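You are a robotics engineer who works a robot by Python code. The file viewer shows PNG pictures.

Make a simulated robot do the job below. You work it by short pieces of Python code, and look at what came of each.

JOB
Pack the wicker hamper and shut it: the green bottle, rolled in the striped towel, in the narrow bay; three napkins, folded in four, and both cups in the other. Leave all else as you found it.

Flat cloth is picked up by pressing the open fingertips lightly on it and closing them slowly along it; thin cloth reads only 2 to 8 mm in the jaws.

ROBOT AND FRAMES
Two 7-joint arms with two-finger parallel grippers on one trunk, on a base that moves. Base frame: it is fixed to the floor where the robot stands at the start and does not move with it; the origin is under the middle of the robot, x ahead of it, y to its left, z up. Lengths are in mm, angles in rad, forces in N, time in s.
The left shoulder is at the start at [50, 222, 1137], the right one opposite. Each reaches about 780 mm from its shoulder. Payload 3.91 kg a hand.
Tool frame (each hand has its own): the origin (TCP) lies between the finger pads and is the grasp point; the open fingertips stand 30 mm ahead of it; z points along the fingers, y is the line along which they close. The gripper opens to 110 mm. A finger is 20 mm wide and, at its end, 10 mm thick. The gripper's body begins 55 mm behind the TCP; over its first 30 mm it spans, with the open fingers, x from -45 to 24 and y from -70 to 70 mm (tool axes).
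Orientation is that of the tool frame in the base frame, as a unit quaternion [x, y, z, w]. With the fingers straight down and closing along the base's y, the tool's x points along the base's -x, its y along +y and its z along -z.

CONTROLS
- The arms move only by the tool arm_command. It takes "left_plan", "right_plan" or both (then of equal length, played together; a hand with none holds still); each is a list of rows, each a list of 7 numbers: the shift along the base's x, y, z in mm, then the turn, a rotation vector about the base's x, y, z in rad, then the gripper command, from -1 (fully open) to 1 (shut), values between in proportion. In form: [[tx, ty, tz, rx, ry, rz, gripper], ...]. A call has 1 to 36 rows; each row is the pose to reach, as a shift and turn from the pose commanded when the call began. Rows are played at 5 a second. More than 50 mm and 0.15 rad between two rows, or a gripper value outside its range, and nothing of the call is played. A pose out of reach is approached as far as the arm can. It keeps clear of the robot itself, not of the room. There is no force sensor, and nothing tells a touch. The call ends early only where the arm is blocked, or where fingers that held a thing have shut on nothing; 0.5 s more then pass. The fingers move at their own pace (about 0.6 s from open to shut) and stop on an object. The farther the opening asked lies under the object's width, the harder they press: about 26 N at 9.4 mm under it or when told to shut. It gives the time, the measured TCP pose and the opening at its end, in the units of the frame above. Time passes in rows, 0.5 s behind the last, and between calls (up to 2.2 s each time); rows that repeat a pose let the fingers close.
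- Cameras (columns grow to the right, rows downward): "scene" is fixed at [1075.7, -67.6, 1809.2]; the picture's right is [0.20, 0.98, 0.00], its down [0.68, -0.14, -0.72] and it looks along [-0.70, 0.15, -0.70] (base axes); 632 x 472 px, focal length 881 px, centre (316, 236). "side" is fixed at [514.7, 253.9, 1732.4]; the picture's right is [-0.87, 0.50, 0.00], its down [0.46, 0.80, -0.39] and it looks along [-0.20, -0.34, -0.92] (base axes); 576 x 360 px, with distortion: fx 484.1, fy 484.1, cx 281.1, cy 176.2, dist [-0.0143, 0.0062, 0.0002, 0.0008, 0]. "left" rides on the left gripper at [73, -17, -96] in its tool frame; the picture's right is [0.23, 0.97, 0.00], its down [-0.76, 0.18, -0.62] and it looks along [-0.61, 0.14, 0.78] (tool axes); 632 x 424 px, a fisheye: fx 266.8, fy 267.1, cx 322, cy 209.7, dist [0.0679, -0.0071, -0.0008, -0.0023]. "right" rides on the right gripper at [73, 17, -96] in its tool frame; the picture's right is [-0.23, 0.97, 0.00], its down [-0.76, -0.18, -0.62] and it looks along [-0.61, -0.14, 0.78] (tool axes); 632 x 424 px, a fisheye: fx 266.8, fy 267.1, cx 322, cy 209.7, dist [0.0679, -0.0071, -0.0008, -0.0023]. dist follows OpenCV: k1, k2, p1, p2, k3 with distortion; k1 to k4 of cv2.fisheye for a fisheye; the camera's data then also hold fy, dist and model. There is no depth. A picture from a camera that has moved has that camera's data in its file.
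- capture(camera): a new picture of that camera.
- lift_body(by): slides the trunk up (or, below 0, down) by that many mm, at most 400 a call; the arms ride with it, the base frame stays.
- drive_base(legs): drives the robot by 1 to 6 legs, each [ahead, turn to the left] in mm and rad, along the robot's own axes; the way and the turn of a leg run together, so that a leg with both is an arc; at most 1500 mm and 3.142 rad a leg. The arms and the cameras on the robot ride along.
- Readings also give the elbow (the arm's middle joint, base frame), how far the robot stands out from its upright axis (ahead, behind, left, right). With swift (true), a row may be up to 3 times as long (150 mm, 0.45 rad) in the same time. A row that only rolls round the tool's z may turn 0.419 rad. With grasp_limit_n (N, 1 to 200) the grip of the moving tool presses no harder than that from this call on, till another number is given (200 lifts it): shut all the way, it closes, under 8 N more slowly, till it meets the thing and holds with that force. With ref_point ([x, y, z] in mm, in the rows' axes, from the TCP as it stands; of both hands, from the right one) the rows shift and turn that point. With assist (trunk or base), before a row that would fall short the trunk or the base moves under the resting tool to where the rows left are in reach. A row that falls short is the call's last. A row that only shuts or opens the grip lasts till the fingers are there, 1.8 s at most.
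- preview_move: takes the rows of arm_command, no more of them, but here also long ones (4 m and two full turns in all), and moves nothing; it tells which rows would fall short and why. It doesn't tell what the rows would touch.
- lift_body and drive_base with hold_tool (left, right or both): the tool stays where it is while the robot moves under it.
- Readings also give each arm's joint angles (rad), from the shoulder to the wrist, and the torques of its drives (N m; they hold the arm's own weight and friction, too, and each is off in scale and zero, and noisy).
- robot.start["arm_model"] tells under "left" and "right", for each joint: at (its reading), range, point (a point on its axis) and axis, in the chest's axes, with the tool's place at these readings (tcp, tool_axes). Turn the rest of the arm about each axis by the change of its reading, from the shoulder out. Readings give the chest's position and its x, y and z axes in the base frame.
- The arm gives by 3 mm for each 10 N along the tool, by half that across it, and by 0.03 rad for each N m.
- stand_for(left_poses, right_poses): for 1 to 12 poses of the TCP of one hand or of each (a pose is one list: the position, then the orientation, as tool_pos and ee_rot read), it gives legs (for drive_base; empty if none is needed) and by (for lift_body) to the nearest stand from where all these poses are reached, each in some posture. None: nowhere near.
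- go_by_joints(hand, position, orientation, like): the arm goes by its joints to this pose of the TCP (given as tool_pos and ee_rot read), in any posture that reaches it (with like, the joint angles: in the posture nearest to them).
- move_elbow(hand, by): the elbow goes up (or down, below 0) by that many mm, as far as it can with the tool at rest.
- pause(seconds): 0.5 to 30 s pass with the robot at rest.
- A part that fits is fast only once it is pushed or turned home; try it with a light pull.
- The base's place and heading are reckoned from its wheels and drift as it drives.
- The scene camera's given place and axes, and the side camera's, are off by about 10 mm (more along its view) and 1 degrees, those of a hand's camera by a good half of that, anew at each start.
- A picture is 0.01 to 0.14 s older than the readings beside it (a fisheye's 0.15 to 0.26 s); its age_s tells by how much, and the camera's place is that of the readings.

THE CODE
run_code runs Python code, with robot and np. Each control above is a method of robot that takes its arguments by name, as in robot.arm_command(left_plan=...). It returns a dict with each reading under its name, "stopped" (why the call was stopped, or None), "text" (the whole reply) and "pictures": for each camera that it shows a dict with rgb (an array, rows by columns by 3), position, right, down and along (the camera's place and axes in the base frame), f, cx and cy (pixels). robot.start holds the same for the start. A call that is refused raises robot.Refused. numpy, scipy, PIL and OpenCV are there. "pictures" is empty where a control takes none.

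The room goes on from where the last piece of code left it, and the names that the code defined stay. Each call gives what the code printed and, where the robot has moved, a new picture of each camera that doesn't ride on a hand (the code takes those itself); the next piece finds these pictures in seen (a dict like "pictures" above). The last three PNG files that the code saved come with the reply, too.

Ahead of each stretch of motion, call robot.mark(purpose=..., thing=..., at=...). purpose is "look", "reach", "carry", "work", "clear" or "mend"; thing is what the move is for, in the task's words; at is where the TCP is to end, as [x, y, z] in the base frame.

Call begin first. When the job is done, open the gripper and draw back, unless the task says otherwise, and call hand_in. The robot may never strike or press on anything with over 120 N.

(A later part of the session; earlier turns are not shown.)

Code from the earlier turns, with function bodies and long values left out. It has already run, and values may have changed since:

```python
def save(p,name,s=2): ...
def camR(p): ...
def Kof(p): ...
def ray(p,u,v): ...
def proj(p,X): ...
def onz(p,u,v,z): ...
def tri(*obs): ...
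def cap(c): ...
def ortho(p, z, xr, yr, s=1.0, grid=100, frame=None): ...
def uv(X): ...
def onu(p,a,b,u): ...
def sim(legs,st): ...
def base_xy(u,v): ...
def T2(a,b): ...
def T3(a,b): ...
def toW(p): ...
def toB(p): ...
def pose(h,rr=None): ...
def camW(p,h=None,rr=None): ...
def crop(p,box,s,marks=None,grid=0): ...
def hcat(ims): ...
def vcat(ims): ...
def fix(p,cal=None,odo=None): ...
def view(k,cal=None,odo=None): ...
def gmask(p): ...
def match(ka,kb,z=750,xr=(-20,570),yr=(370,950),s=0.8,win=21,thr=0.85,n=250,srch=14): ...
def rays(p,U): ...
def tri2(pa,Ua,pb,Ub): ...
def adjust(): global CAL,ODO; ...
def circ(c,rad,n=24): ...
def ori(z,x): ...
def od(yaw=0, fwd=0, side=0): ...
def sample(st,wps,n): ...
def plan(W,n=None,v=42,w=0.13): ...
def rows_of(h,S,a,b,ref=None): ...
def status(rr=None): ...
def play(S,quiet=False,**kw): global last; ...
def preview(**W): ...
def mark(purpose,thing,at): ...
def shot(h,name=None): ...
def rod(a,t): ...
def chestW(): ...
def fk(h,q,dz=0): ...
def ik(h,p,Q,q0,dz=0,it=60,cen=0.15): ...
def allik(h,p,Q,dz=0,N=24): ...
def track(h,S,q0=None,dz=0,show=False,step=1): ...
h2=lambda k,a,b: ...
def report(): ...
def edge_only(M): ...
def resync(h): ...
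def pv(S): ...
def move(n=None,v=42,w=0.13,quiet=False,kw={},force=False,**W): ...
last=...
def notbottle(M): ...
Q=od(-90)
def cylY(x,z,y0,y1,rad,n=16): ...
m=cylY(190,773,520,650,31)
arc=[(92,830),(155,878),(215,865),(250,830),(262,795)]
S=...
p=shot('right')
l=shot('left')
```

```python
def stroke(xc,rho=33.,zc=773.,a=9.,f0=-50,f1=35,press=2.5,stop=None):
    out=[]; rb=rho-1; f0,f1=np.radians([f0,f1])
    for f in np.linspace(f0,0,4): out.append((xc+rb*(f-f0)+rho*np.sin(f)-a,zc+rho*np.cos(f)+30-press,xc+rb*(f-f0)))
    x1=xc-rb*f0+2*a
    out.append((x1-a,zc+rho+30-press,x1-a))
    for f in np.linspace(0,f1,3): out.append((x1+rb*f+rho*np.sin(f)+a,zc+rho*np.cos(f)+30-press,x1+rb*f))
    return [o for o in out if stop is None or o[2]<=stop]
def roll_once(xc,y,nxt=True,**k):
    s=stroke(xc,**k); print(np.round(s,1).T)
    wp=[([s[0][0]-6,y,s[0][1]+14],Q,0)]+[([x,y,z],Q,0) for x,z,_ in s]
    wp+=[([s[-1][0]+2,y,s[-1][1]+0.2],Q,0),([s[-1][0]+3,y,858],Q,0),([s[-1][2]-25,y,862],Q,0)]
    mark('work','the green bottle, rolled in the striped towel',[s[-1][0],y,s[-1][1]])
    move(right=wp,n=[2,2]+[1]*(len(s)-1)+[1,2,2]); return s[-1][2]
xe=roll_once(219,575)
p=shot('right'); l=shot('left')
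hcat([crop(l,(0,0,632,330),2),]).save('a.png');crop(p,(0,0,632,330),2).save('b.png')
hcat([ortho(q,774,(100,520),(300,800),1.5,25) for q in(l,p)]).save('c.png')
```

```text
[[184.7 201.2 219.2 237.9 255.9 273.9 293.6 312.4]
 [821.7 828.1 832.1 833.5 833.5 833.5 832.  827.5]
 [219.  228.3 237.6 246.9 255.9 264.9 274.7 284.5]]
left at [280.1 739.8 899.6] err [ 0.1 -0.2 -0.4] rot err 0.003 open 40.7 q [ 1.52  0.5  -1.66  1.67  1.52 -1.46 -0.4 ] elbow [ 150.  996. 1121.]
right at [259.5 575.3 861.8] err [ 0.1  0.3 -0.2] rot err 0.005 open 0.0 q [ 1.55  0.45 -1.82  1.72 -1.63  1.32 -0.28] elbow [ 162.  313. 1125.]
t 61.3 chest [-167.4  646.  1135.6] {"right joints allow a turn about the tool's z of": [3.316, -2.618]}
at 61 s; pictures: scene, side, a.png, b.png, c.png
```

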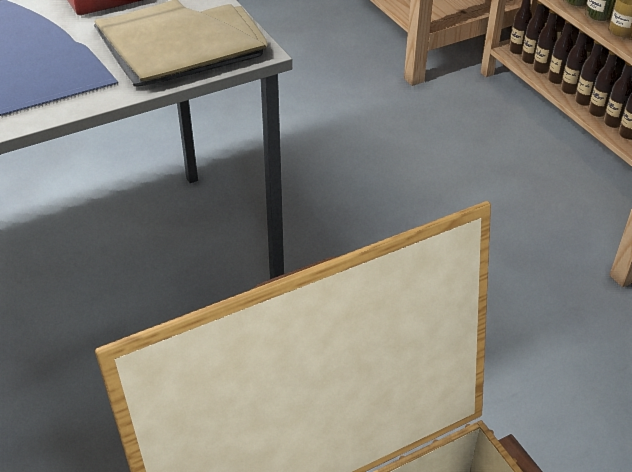

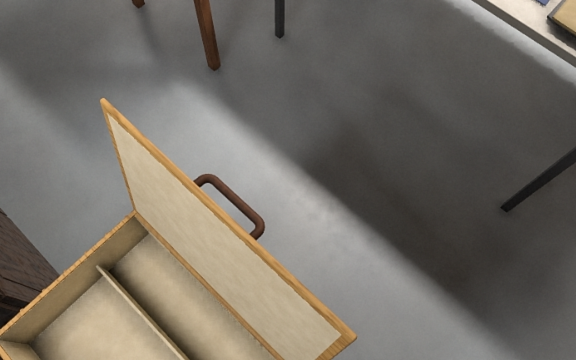

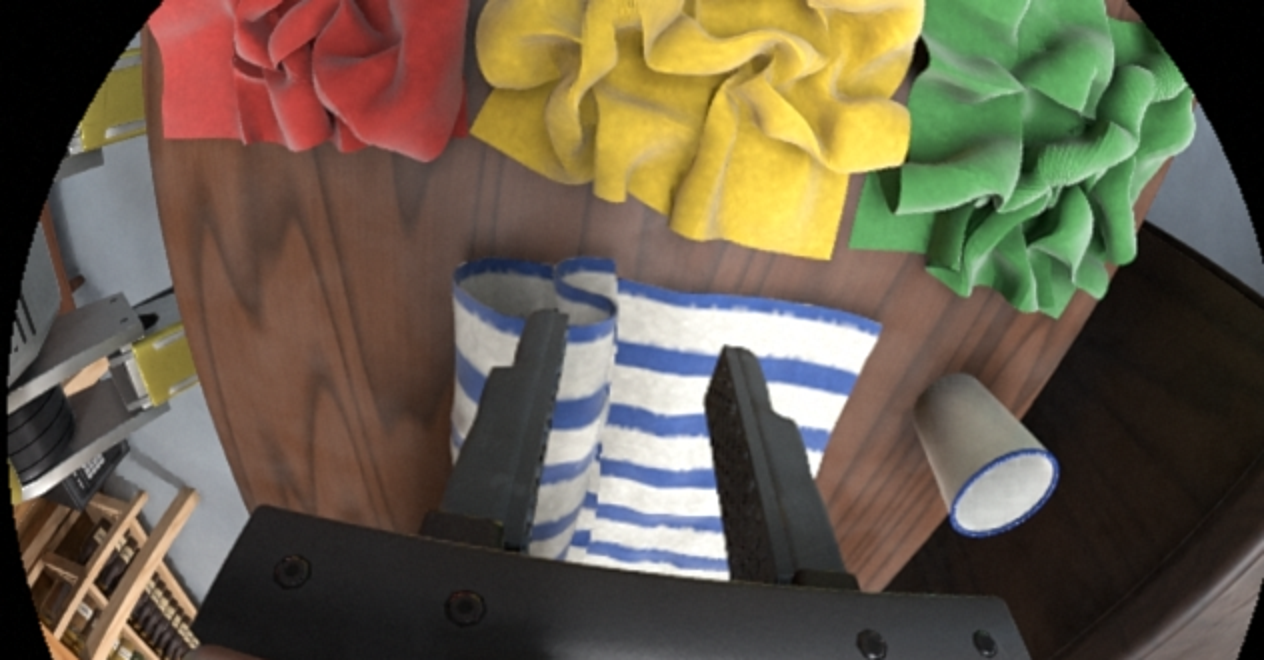

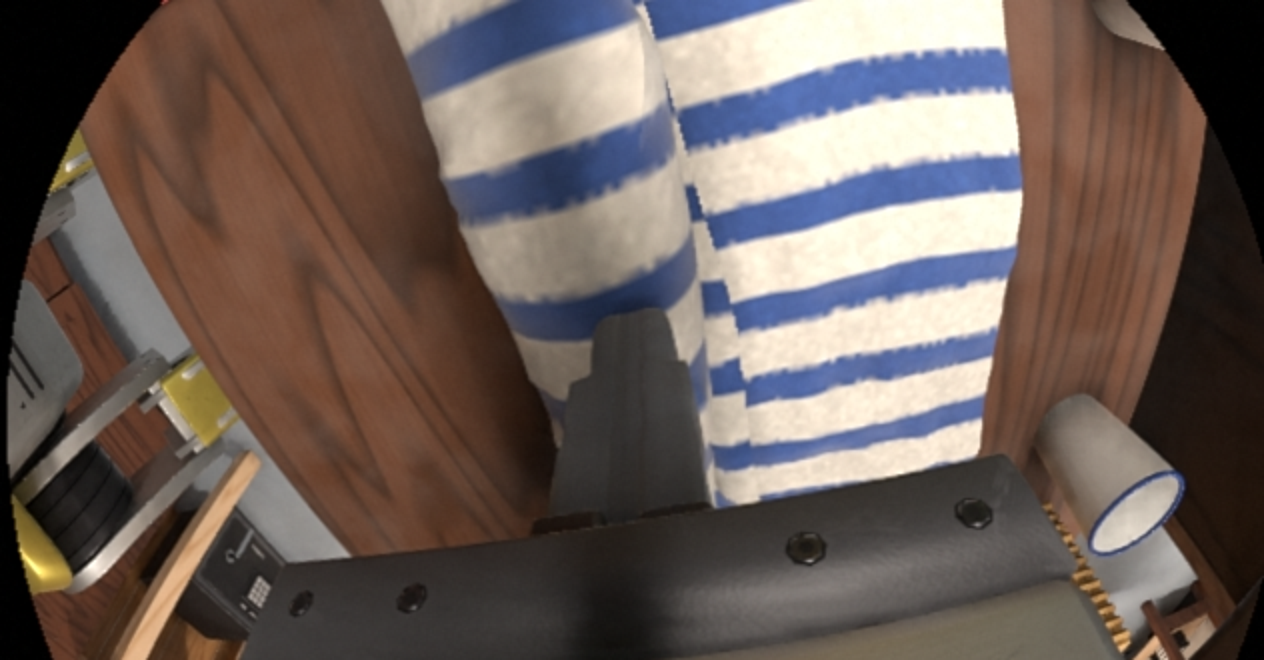

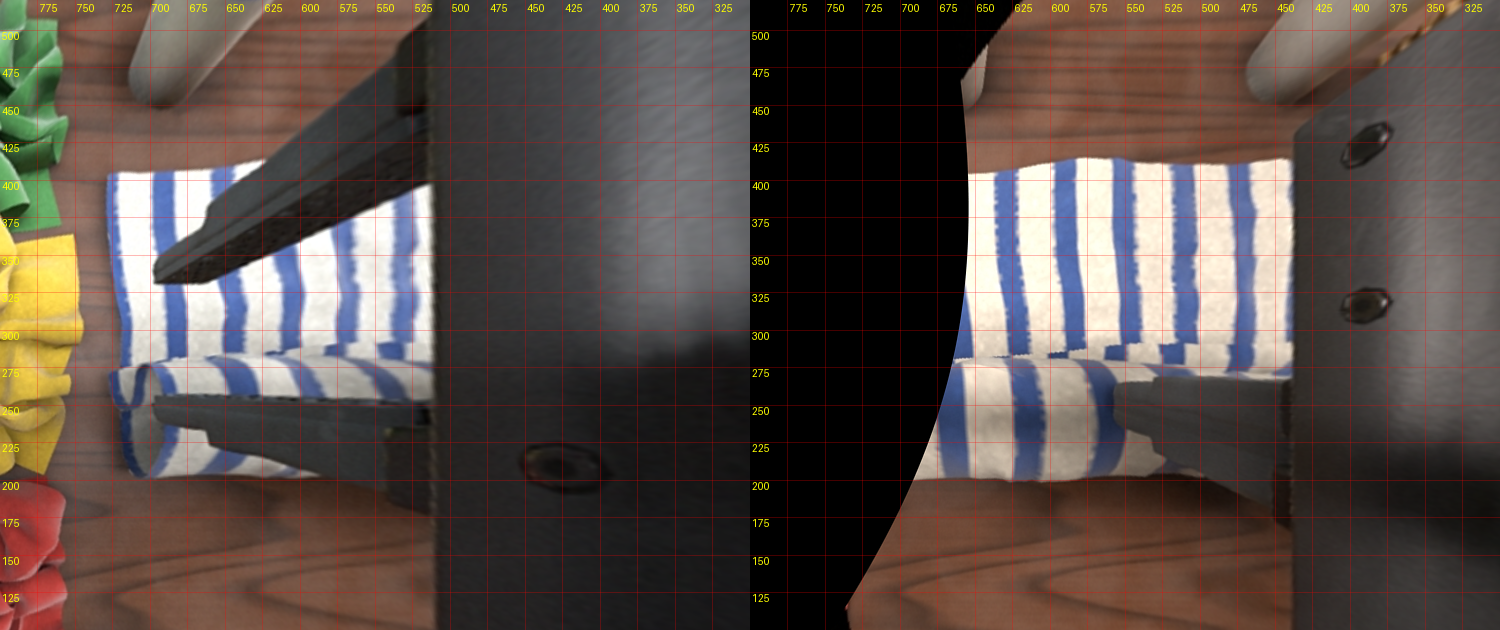

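```python
s=stroke(232,rho=32,zc=771.5,press=4); print(np.round(s,1).T); y=575
mark('work','the green bottle, rolled in the striped towel',[s[-1][0],y,s[-1][1]])
wp=[([s[0][0]-4,y,s[0][1]+24],Q,0)]+[([x,y,z],Q,0) for x,z,_ in s[:5]]
move(right=wp,n=[3,2,2,1,1,1]); print(last['right_joint torques'])
p=shot('right'); l=shot('left')
hcat([crop(l,(0,0,632,330),2),]).save('a.png');crop(p,(0,0,632,330),2).save('b.png')
hcat([ortho(q,772,(100,520),(300,800),1.5,25) for q in(l,p)]).save('c.png')
```

```text
[[198.5 214.4 231.9 250.1 268.1 286.1 305.1 323.3]
 [818.1 824.2 828.2 829.5 829.5 829.5 828.  823.7]
 [232.  241.  250.  259.1 268.1 277.1 286.5 296. ]]
left at [279.7 740.  899.8] err [-0.3  0.  -0.2] rot err 0.002 open 40.7 q [ 1.53  0.5  -1.66  1.68  1.52 -1.47 -0.4 ] elbow [ 150.  996. 1119.]
right at [268.7 576.1 833.1] err [0.6 1.1 3.6] rot err 0.005 open 0.0 q [ 1.51  0.43 -1.86  1.65 -1.65  1.26 -0.32] elbow [ 164.  322. 1111.]
t 63.7 chest [-167.8  646.  1132.3] {"right joints allow a turn about the tool's z of": [3.316, -2.618]}
[15.06, -0.47, 3.23, -0.35, -0.41, -0.24, 0.11]
at 64 s; pictures: scene, side, a.png, b.png, c.png
```

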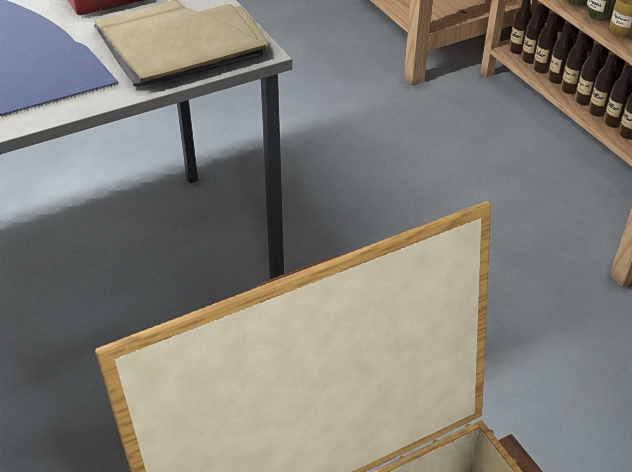

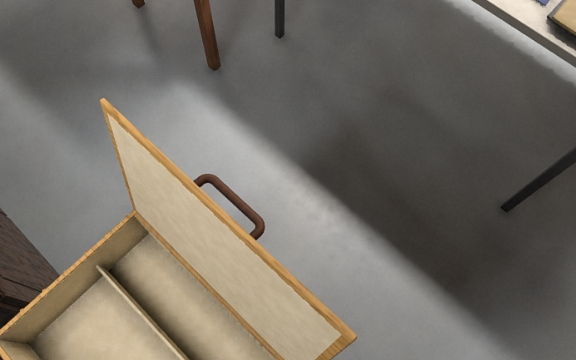

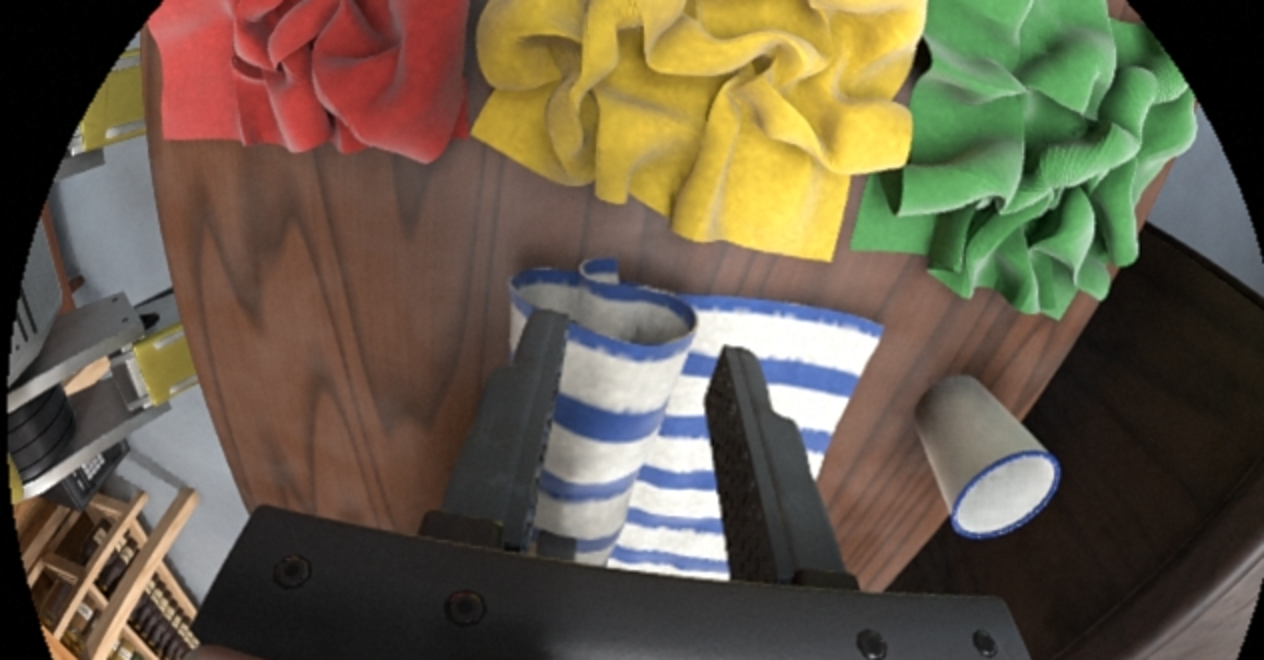

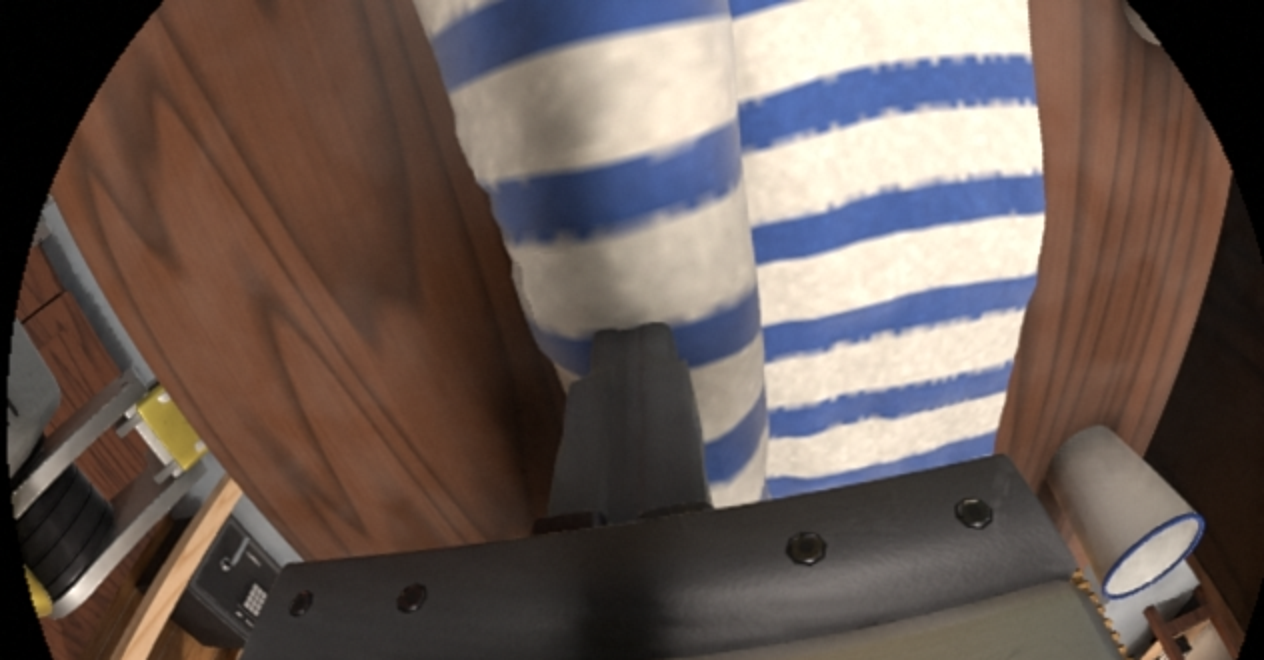

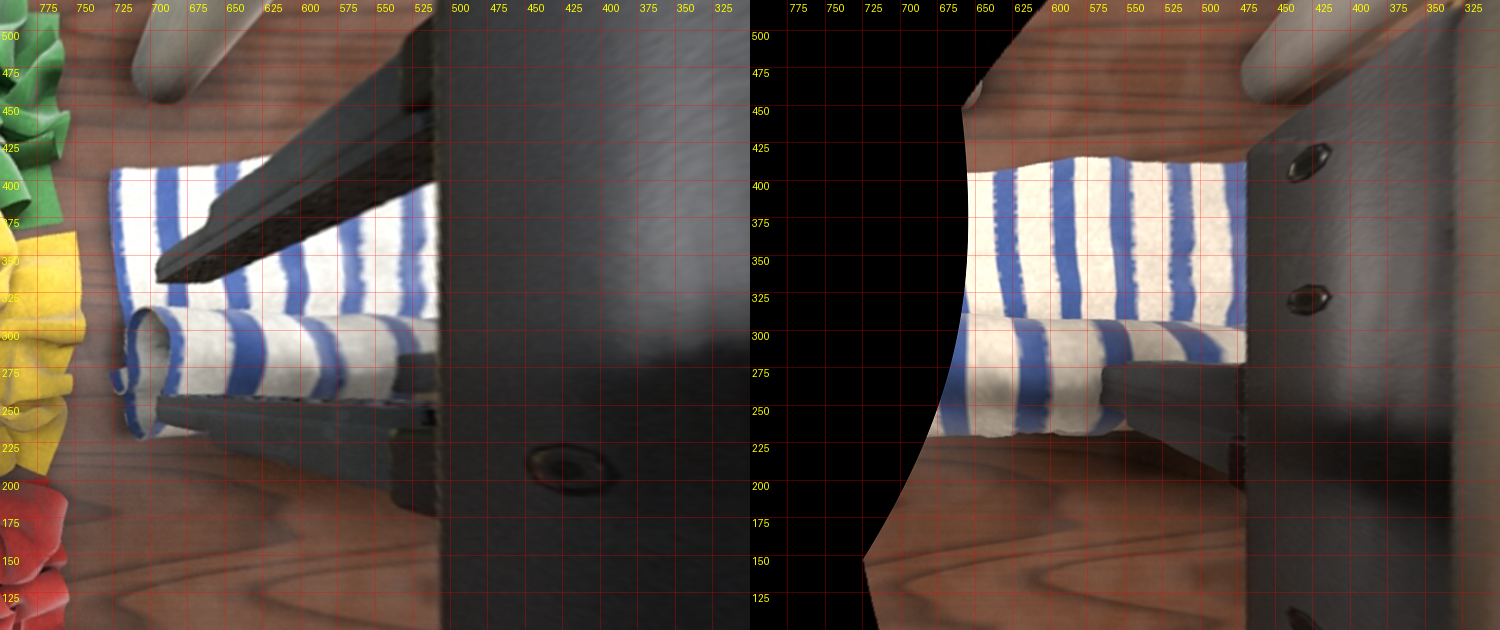

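```python
wp=[([x,y,z],Q,0) for x,z,_ in s[5:]]+[([324,y,832],Q,0),([318,y,856],Q,0),([272,y,856],Q,0)]
move(right=wp,n=[2,2,2,1,1,2])
def look(zz=772,xr=(100,520),yr=(300,800)):
    global p,l
    p=shot('right'); l=shot('left')
    hcat([crop(l,(0,0,632,300),2)]).save('a.png');crop(p,(0,0,632,300),2).save('b.png')
    hcat([ortho(q,zz,xr,yr,1.5,25) for q in(l,p)]).save('c.png')
look()
```

```text
left at [280.3 739.9 899.8] err [ 0.3 -0.1 -0.2] rot err 0.003 open 40.7 q [ 1.53  0.5  -1.66  1.68  1.52 -1.47 -0.4 ] elbow [ 150.  996. 1120.]
right at [271.9 575.4 856.4] err [-0.1  0.4  0.4] rot err 0.005 open 0.0 q [ 1.54  0.44 -1.82  1.66 -1.62  1.31 -0.32] elbow [ 163.  318. 1121.]
t 66.2 chest [-167.3  646.  1132.6] {"right joints allow a turn about the tool's z of": [3.316, -2.618]}
at 66 s; pictures: scene, side, a.png, b.png, c.png
```

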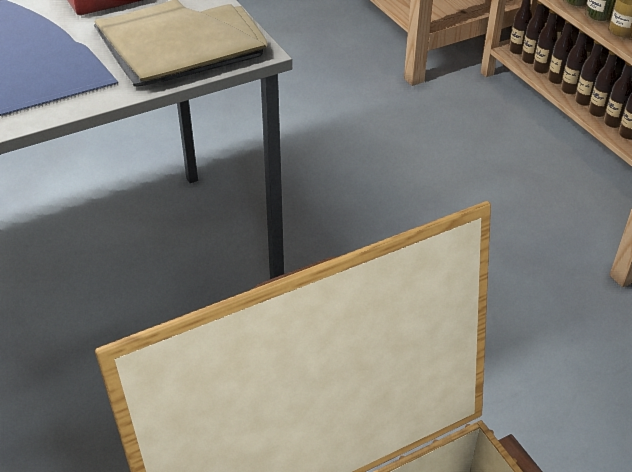

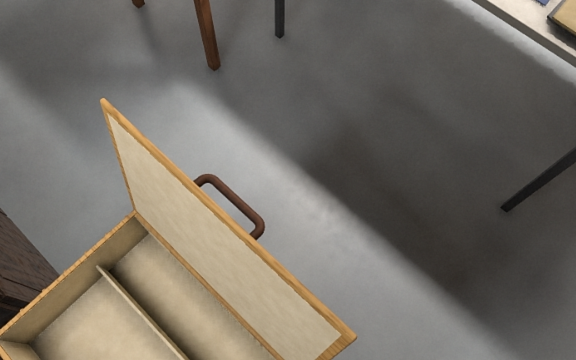

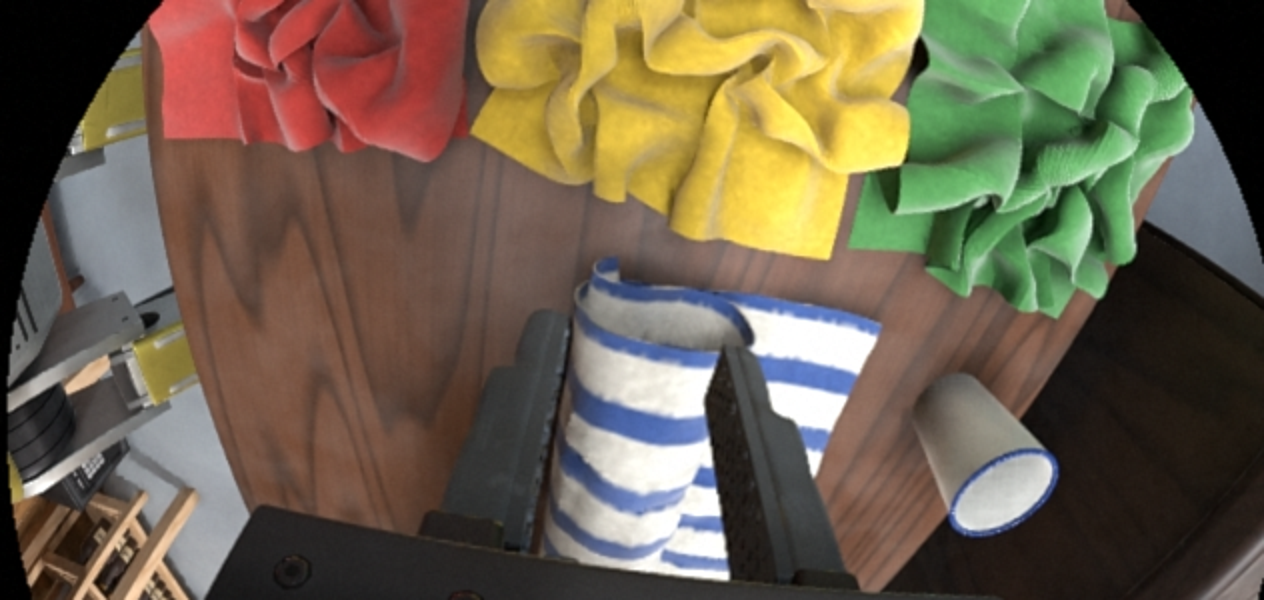

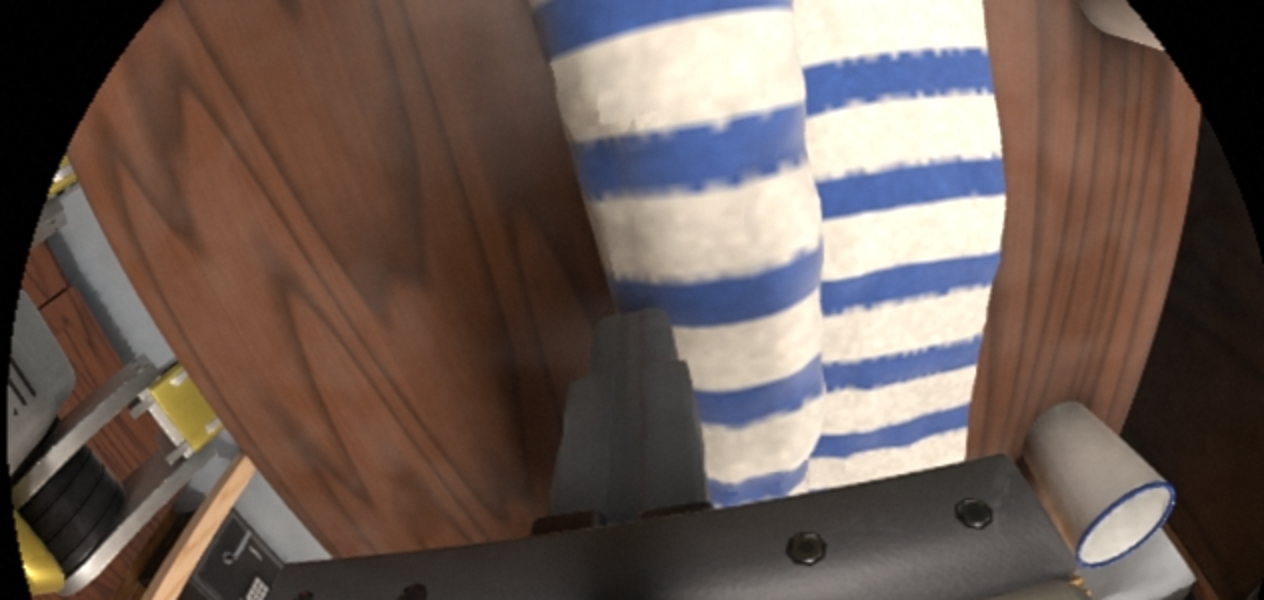

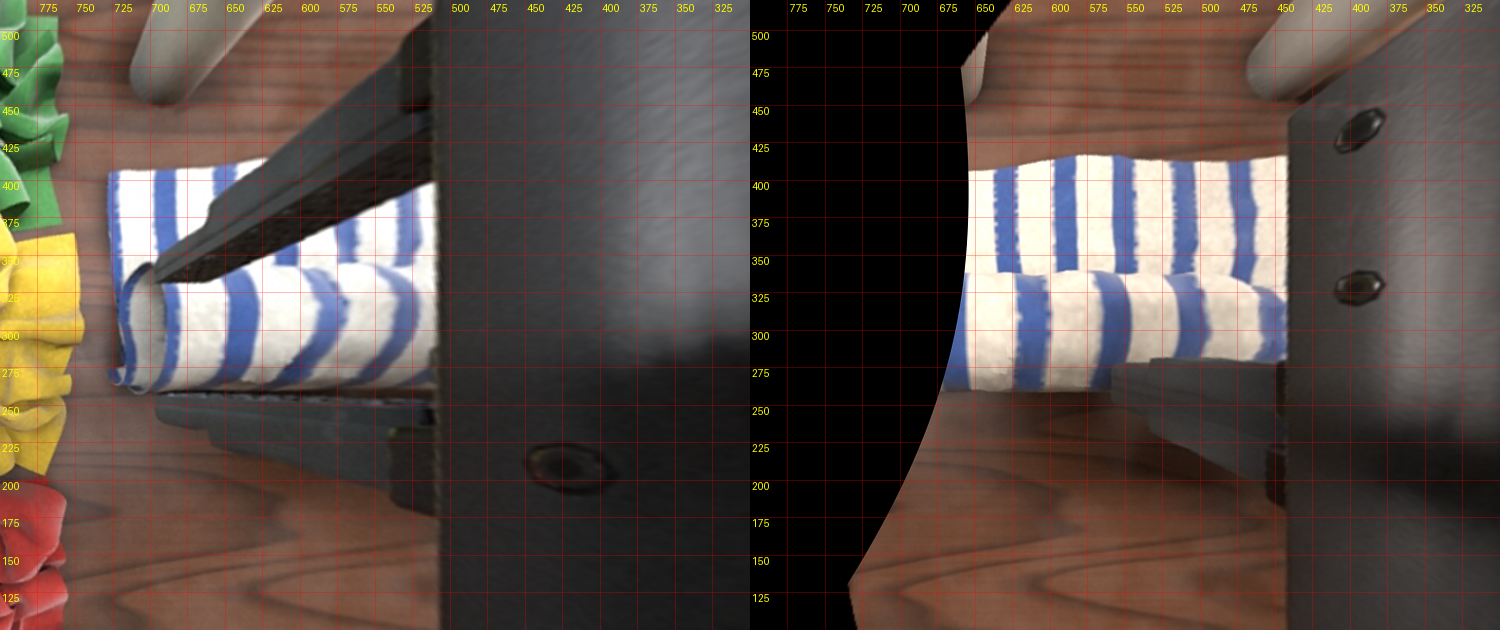

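```python
def roll_once(xc,y,back=24,**k):
    s=stroke(xc,**k); print(np.round(s,1).T)
    wp=[([s[0][0]-1,y,s[0][1]+16],Q,0)]+[([x,y,z],Q,0) for x,z,_ in s]
    wp+=[([s[-1][0]+1,y,s[-1][1]+8],Q,0),([s[-1][0]-5,y,860],Q,0),([s[-1][2]-back,y,860],Q,0)]
    mark('work','the green bottle, rolled in the striped towel',[s[-1][0],y,s[-1][1]])
    move(right=wp,n=[1,2,2]+[1]*(len(s)-3)+[2,1,1,2]); return s[-1][2]
xe=roll_once(295,575,rho=32.5,zc=772,press=4)
look()
```

```text
[[261.1 277.3 295.  313.5 331.5 349.5 368.9 387.4]
 [818.9 825.2 829.1 830.5 830.5 830.5 829.  824.6]
 [295.  304.2 313.3 322.5 331.5 340.5 350.1 359.7]]
left at [280.3 739.9 899.8] err [ 0.3 -0.1 -0.2] rot err 0.003 open 40.7 q [ 1.53  0.5  -1.66  1.68  1.52 -1.47 -0.4 ] elbow [ 150.  996. 1119.]
right at [336.1 574.9 860.3] err [ 0.3 -0.1  0.3] rot err 0.004 open 0.0 q [ 1.54  0.34 -1.8   1.35 -1.55  1.33 -0.55] elbow [ 172.  346. 1119.]
t 69.8 chest [-167.3  646.  1131.6] {"right joints allow a turn about the tool's z of": [3.491, -2.443]}
at 70 s; pictures: scene, side, a.png, b.png, c.png
```

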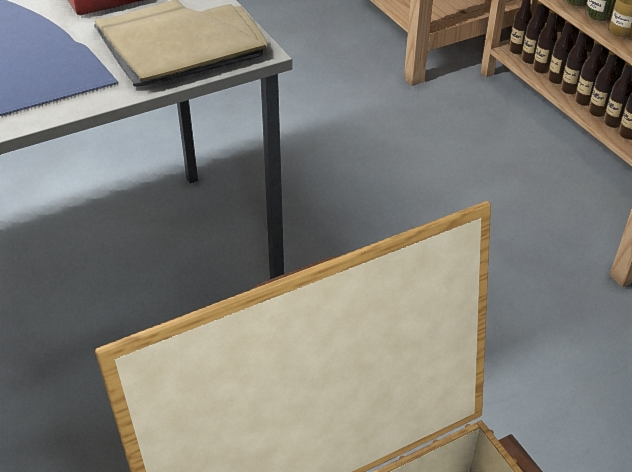

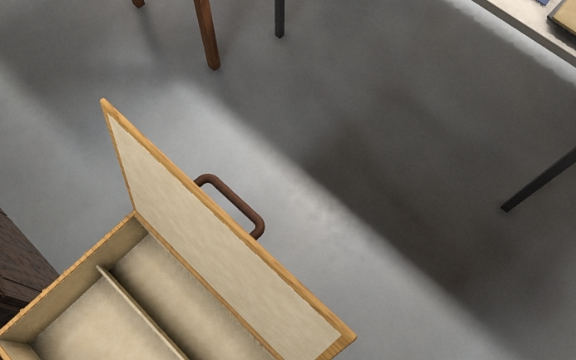

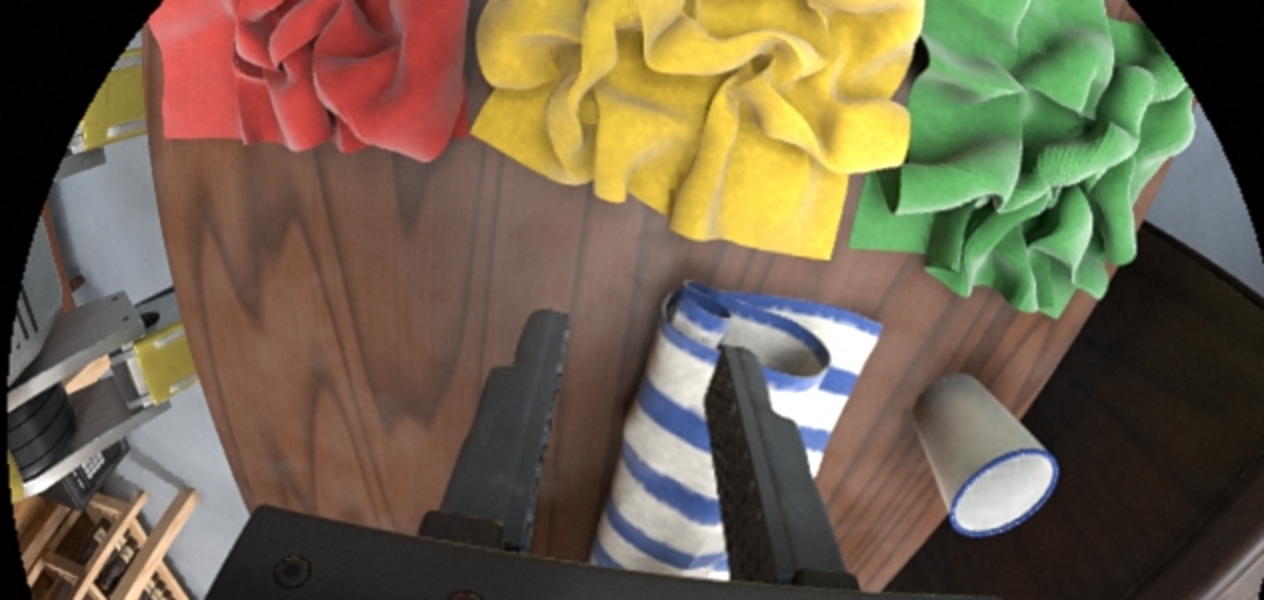

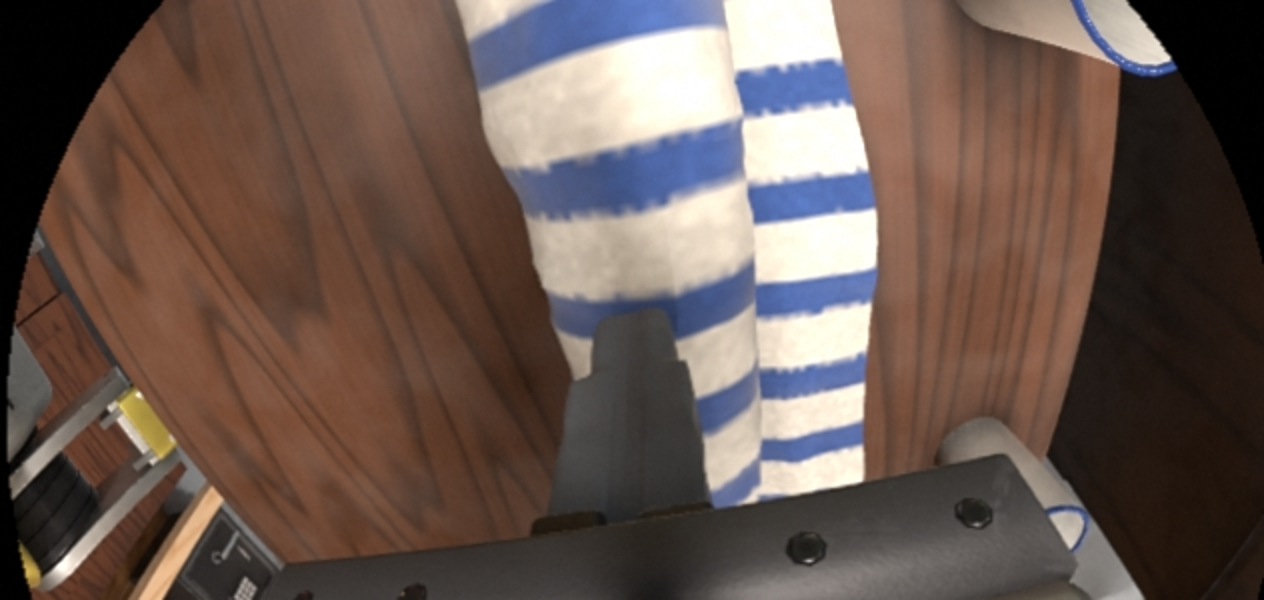

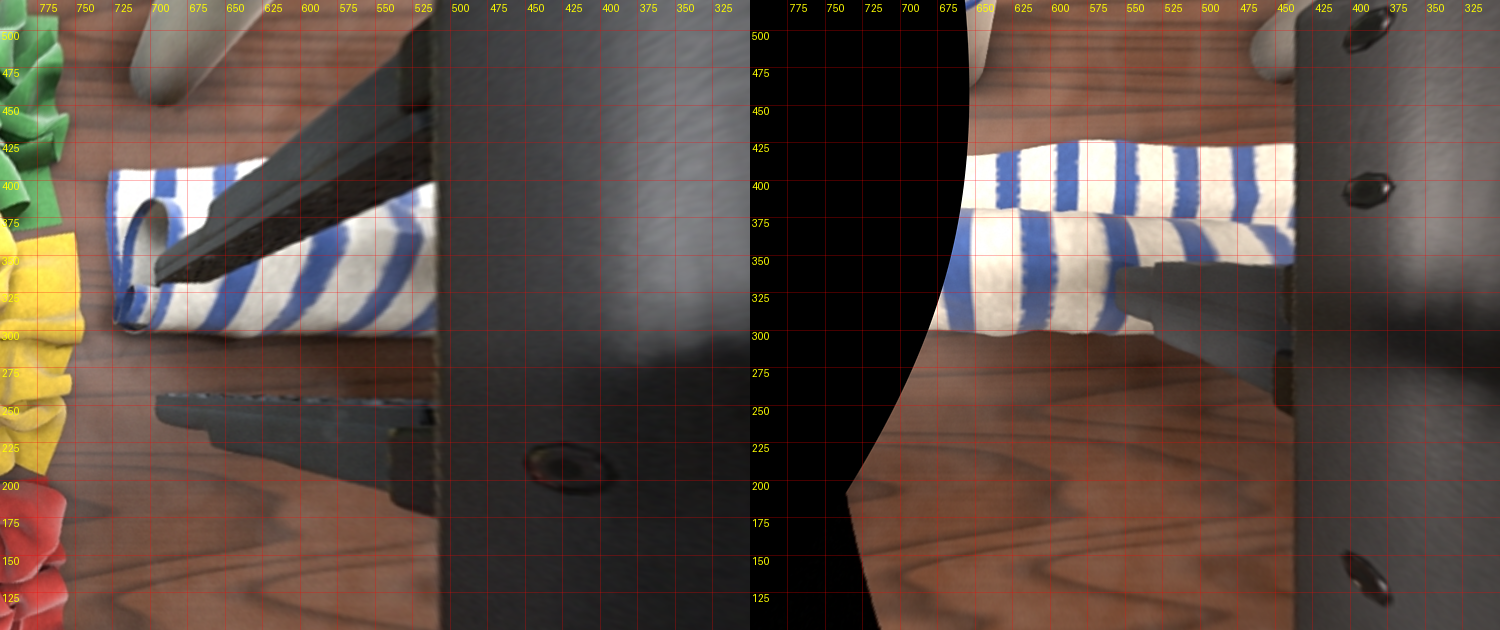

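```python
xe=roll_once(336,575,back=34,rho=33,zc=772,press=4,f0=-54)
look()
```

```text
[[300.3 317.7 336.9 357.2 375.2 393.2 412.9 431.6]
 [817.4 824.7 829.4 831.  831.  831.  829.5 825. ]
 [336.  346.1 356.1 366.2 375.2 384.2 393.9 403.7]]
left at [280.3 740.  899.7] err [ 0.3  0.  -0.3] rot err 0.003 open 40.7 q [ 1.53  0.5  -1.66  1.68  1.52 -1.47 -0.4 ] elbow [ 150.  996. 1119.]
right at [369.5 575.3 859.8] err [-0.2  0.3 -0.2] rot err 0.006 open 0.0 q [ 1.52  0.26 -1.77  1.15 -1.54  1.35 -0.67] elbow [ 177.  368. 1111.]
t 73.4 chest [-167.3  646.  1131.6] {"right joints allow a turn about the tool's z of": [3.665, -2.269]}
at 73 s; pictures: scene, side, a.png, b.png, c.png
```

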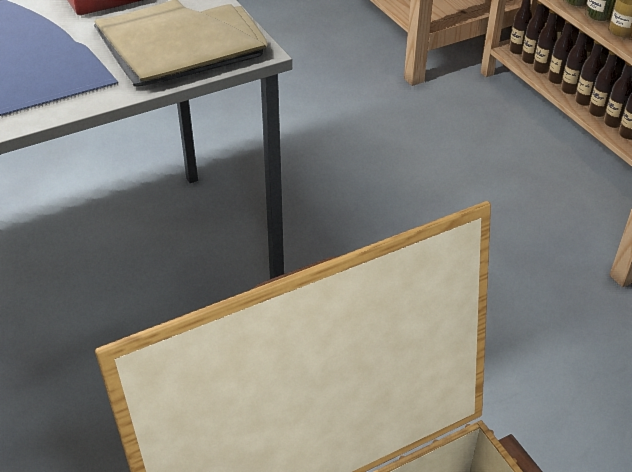

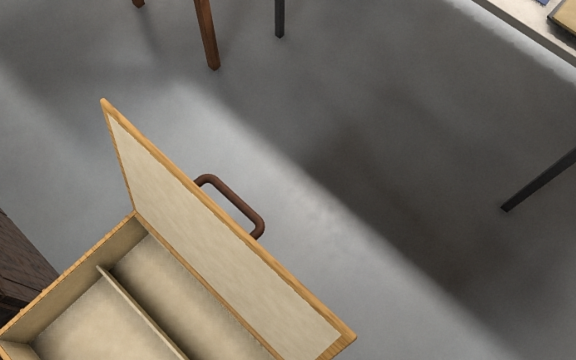

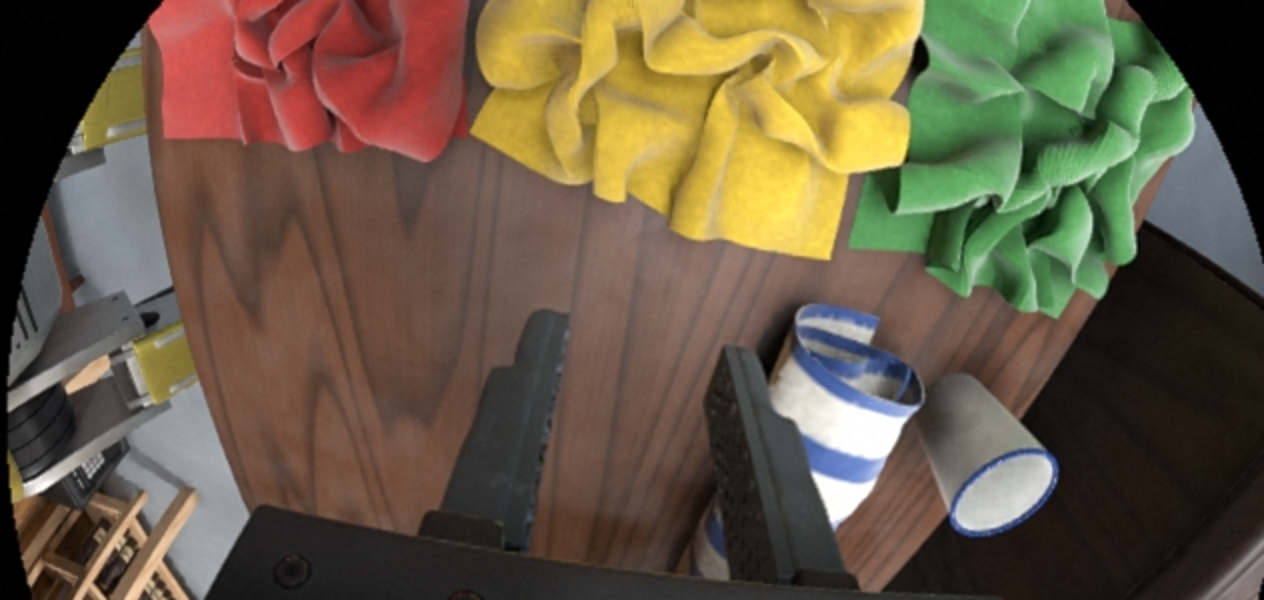

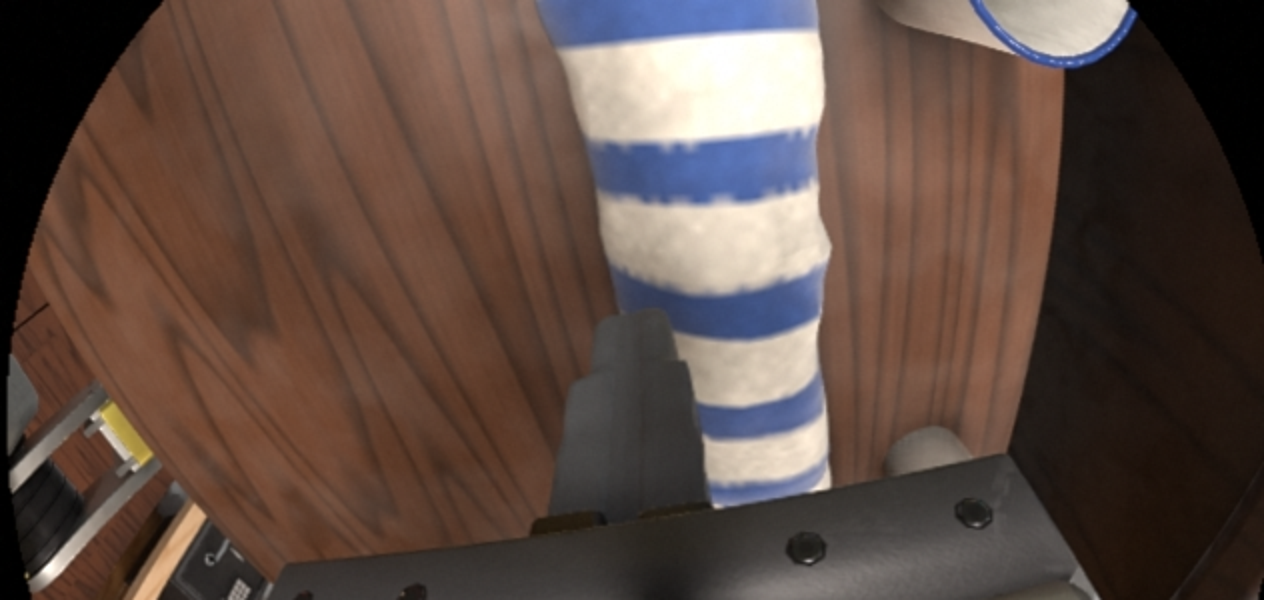

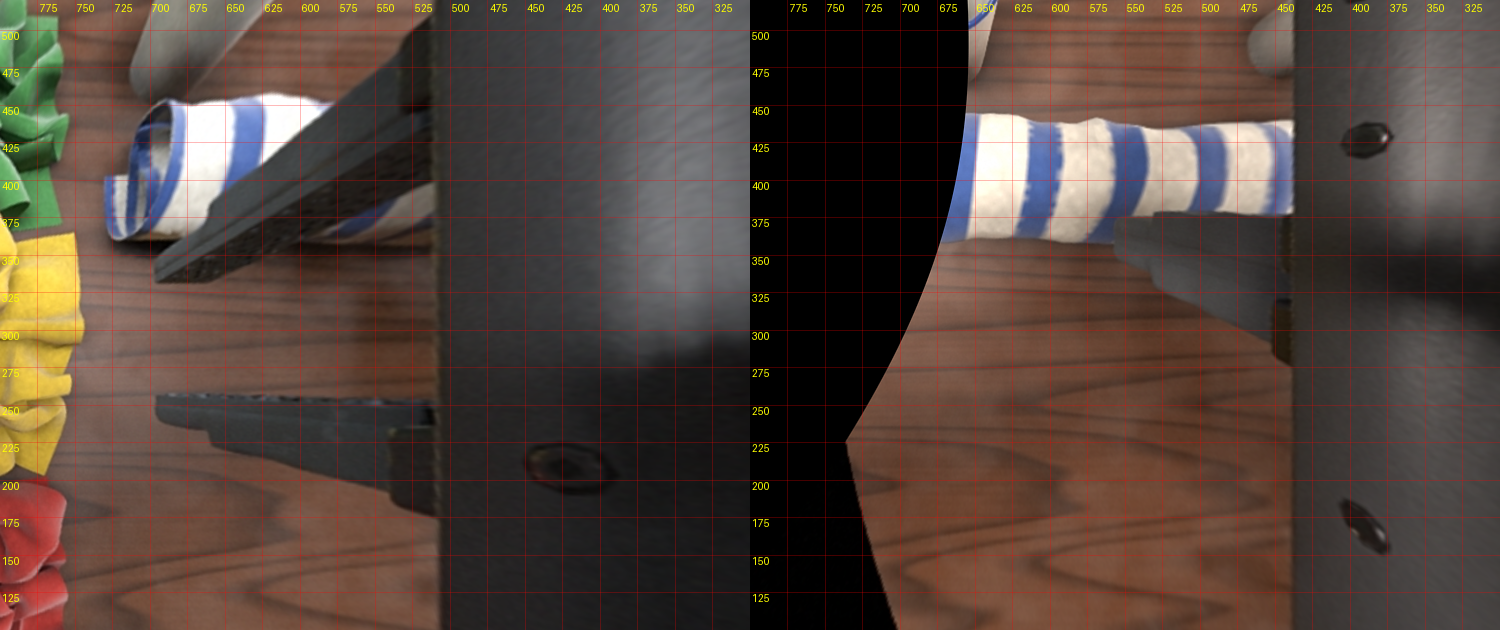

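```python
L,Rr,R1=view('L2'),view('R2'),view('R1')
X,e=tri((L,69.5,175.8),(Rr,249.5,234.5),(view('R3'),184.75,192.75)); print('far-front rim',X,e)
print('near-hinge rim',tri((Rr,51,105),(R1,355/4-.5,60+415/4-.5)))
print('near-front rim',tri((Rr,161.5,35),(R1,805/4-.5,60+205/4-.5)))
for zr in(861,):
  for n,px in [('rim near-front',(161.5,35)),('rim near-hinge',(51,105)),('rim far-hinge',(145.5,250.5)),('rim far-front',(249.5,234.5))]: print(n,onz(Rr,*px,zr))
print('floor far-hinge',onz(Rr,161.5,219.5,749),'divider foot far',onz(L,49,144.5,749),onz(R1,903/4-.5,60+765/4-.5,749),'divider foot near',onz(Rr,120,71.5,749))
print('divider top',tri((L,35.5,154),(R1,880/4-.5,60+820/4-.5)))
print('lid top corners',onz(Rr,76,357,1172))
hcat([ortho(Rr,z,(50,560),(-60,380),1.5,25) for z in(861,749)]).save('c.png')
```

```text
far-front rim [514.961 336.695 865.356] [2.227 1.489 1.005]
near-hinge rim (array([ 88.653,  -3.328, 847.448]), array([0.975, 0.975]))
near-front rim (array([ 87.267, 329.094, 849.053]), array([1.537, 1.537]))
rim near-front [ 89.064 334.058 861.   ]
rim near-hinge [ 90.558  12.888 861.   ]
rim far-hinge [518.926  14.419 861.   ]
rim far-front [518.487 332.681 861.   ]
floor far-hinge [505.858  21.59  749.   ] divider foot far [511.911 137.471 749.   ] [510.816 134.766 749.   ] divider foot near [100.873 139.044 749.   ]
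divider top (array([514.908, 127.205, 801.18 ]), array([1.276, 1.276]))
lid top corners [ 544.471  -89.337 1172.   ]
at 73 s; pictures: c.png
```

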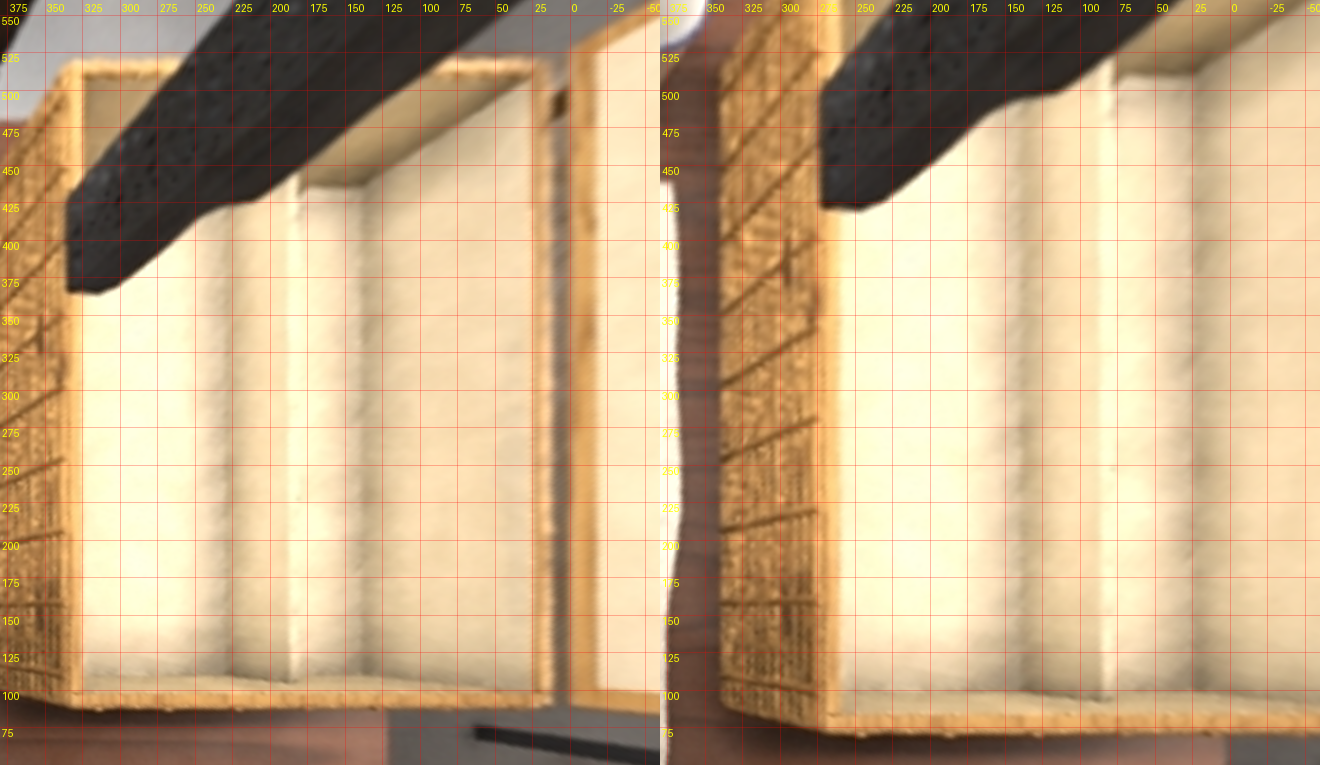

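```python
QG=od(-90,15,0); g=np.array([393.5,570,788.]); QP=od(0,0,-18)
print(QP.apply([0,0,1]))
carry=[(g+[-8,0,50],QG,0),([340,520,935],od(-75,5,0),0),([295,300,975],od(-20,0,-10),0),([277,100,960],QP,0),([277,92,880],QP,0),([277,82,801],QP,0)]
wp=[([380,571,845],QG,98),(g,QG,98),(g,QG,0)]
S=plan({'right':wp+carry}); print(pv(S)); w,m,Qs=track('right',S); print(w,m,Qs[-1].round(2),fk('right',Qs[-1])[2][3])
mark('reach','the green bottle, rolled in the striped towel',g)
move(right=wp,n=[3,4,1])
look()
```

```text
[ 0.    -0.309 -0.951]
every row is in reach
10.5 0.02 [ 1.48  1.17 -1.98  1.19 -1.76  1.12 -2.98] [  19.596  158.958 1111.111]
left at [280.3 739.9 899.7] err [ 0.3 -0.1 -0.3] rot err 0.004 open 40.7 q [ 1.52  0.5  -1.66  1.67  1.52 -1.46 -0.4 ] elbow [ 150.  996. 1122.]
right at [393.7 570.6 787.9] err [ 0.2  0.6 -0.1] rot err 0.006 open 62.3 q [ 1.4   0.27 -1.88  1.17 -1.83  1.03 -0.52] elbow [ 172.  366. 1082.]
t 76.1 chest [-167.4  645.9 1137.3] {"right joints allow a turn about the tool's z of": [3.665, -2.443]}
at 76 s; pictures: scene, side, a.png, b.png, c.png
```

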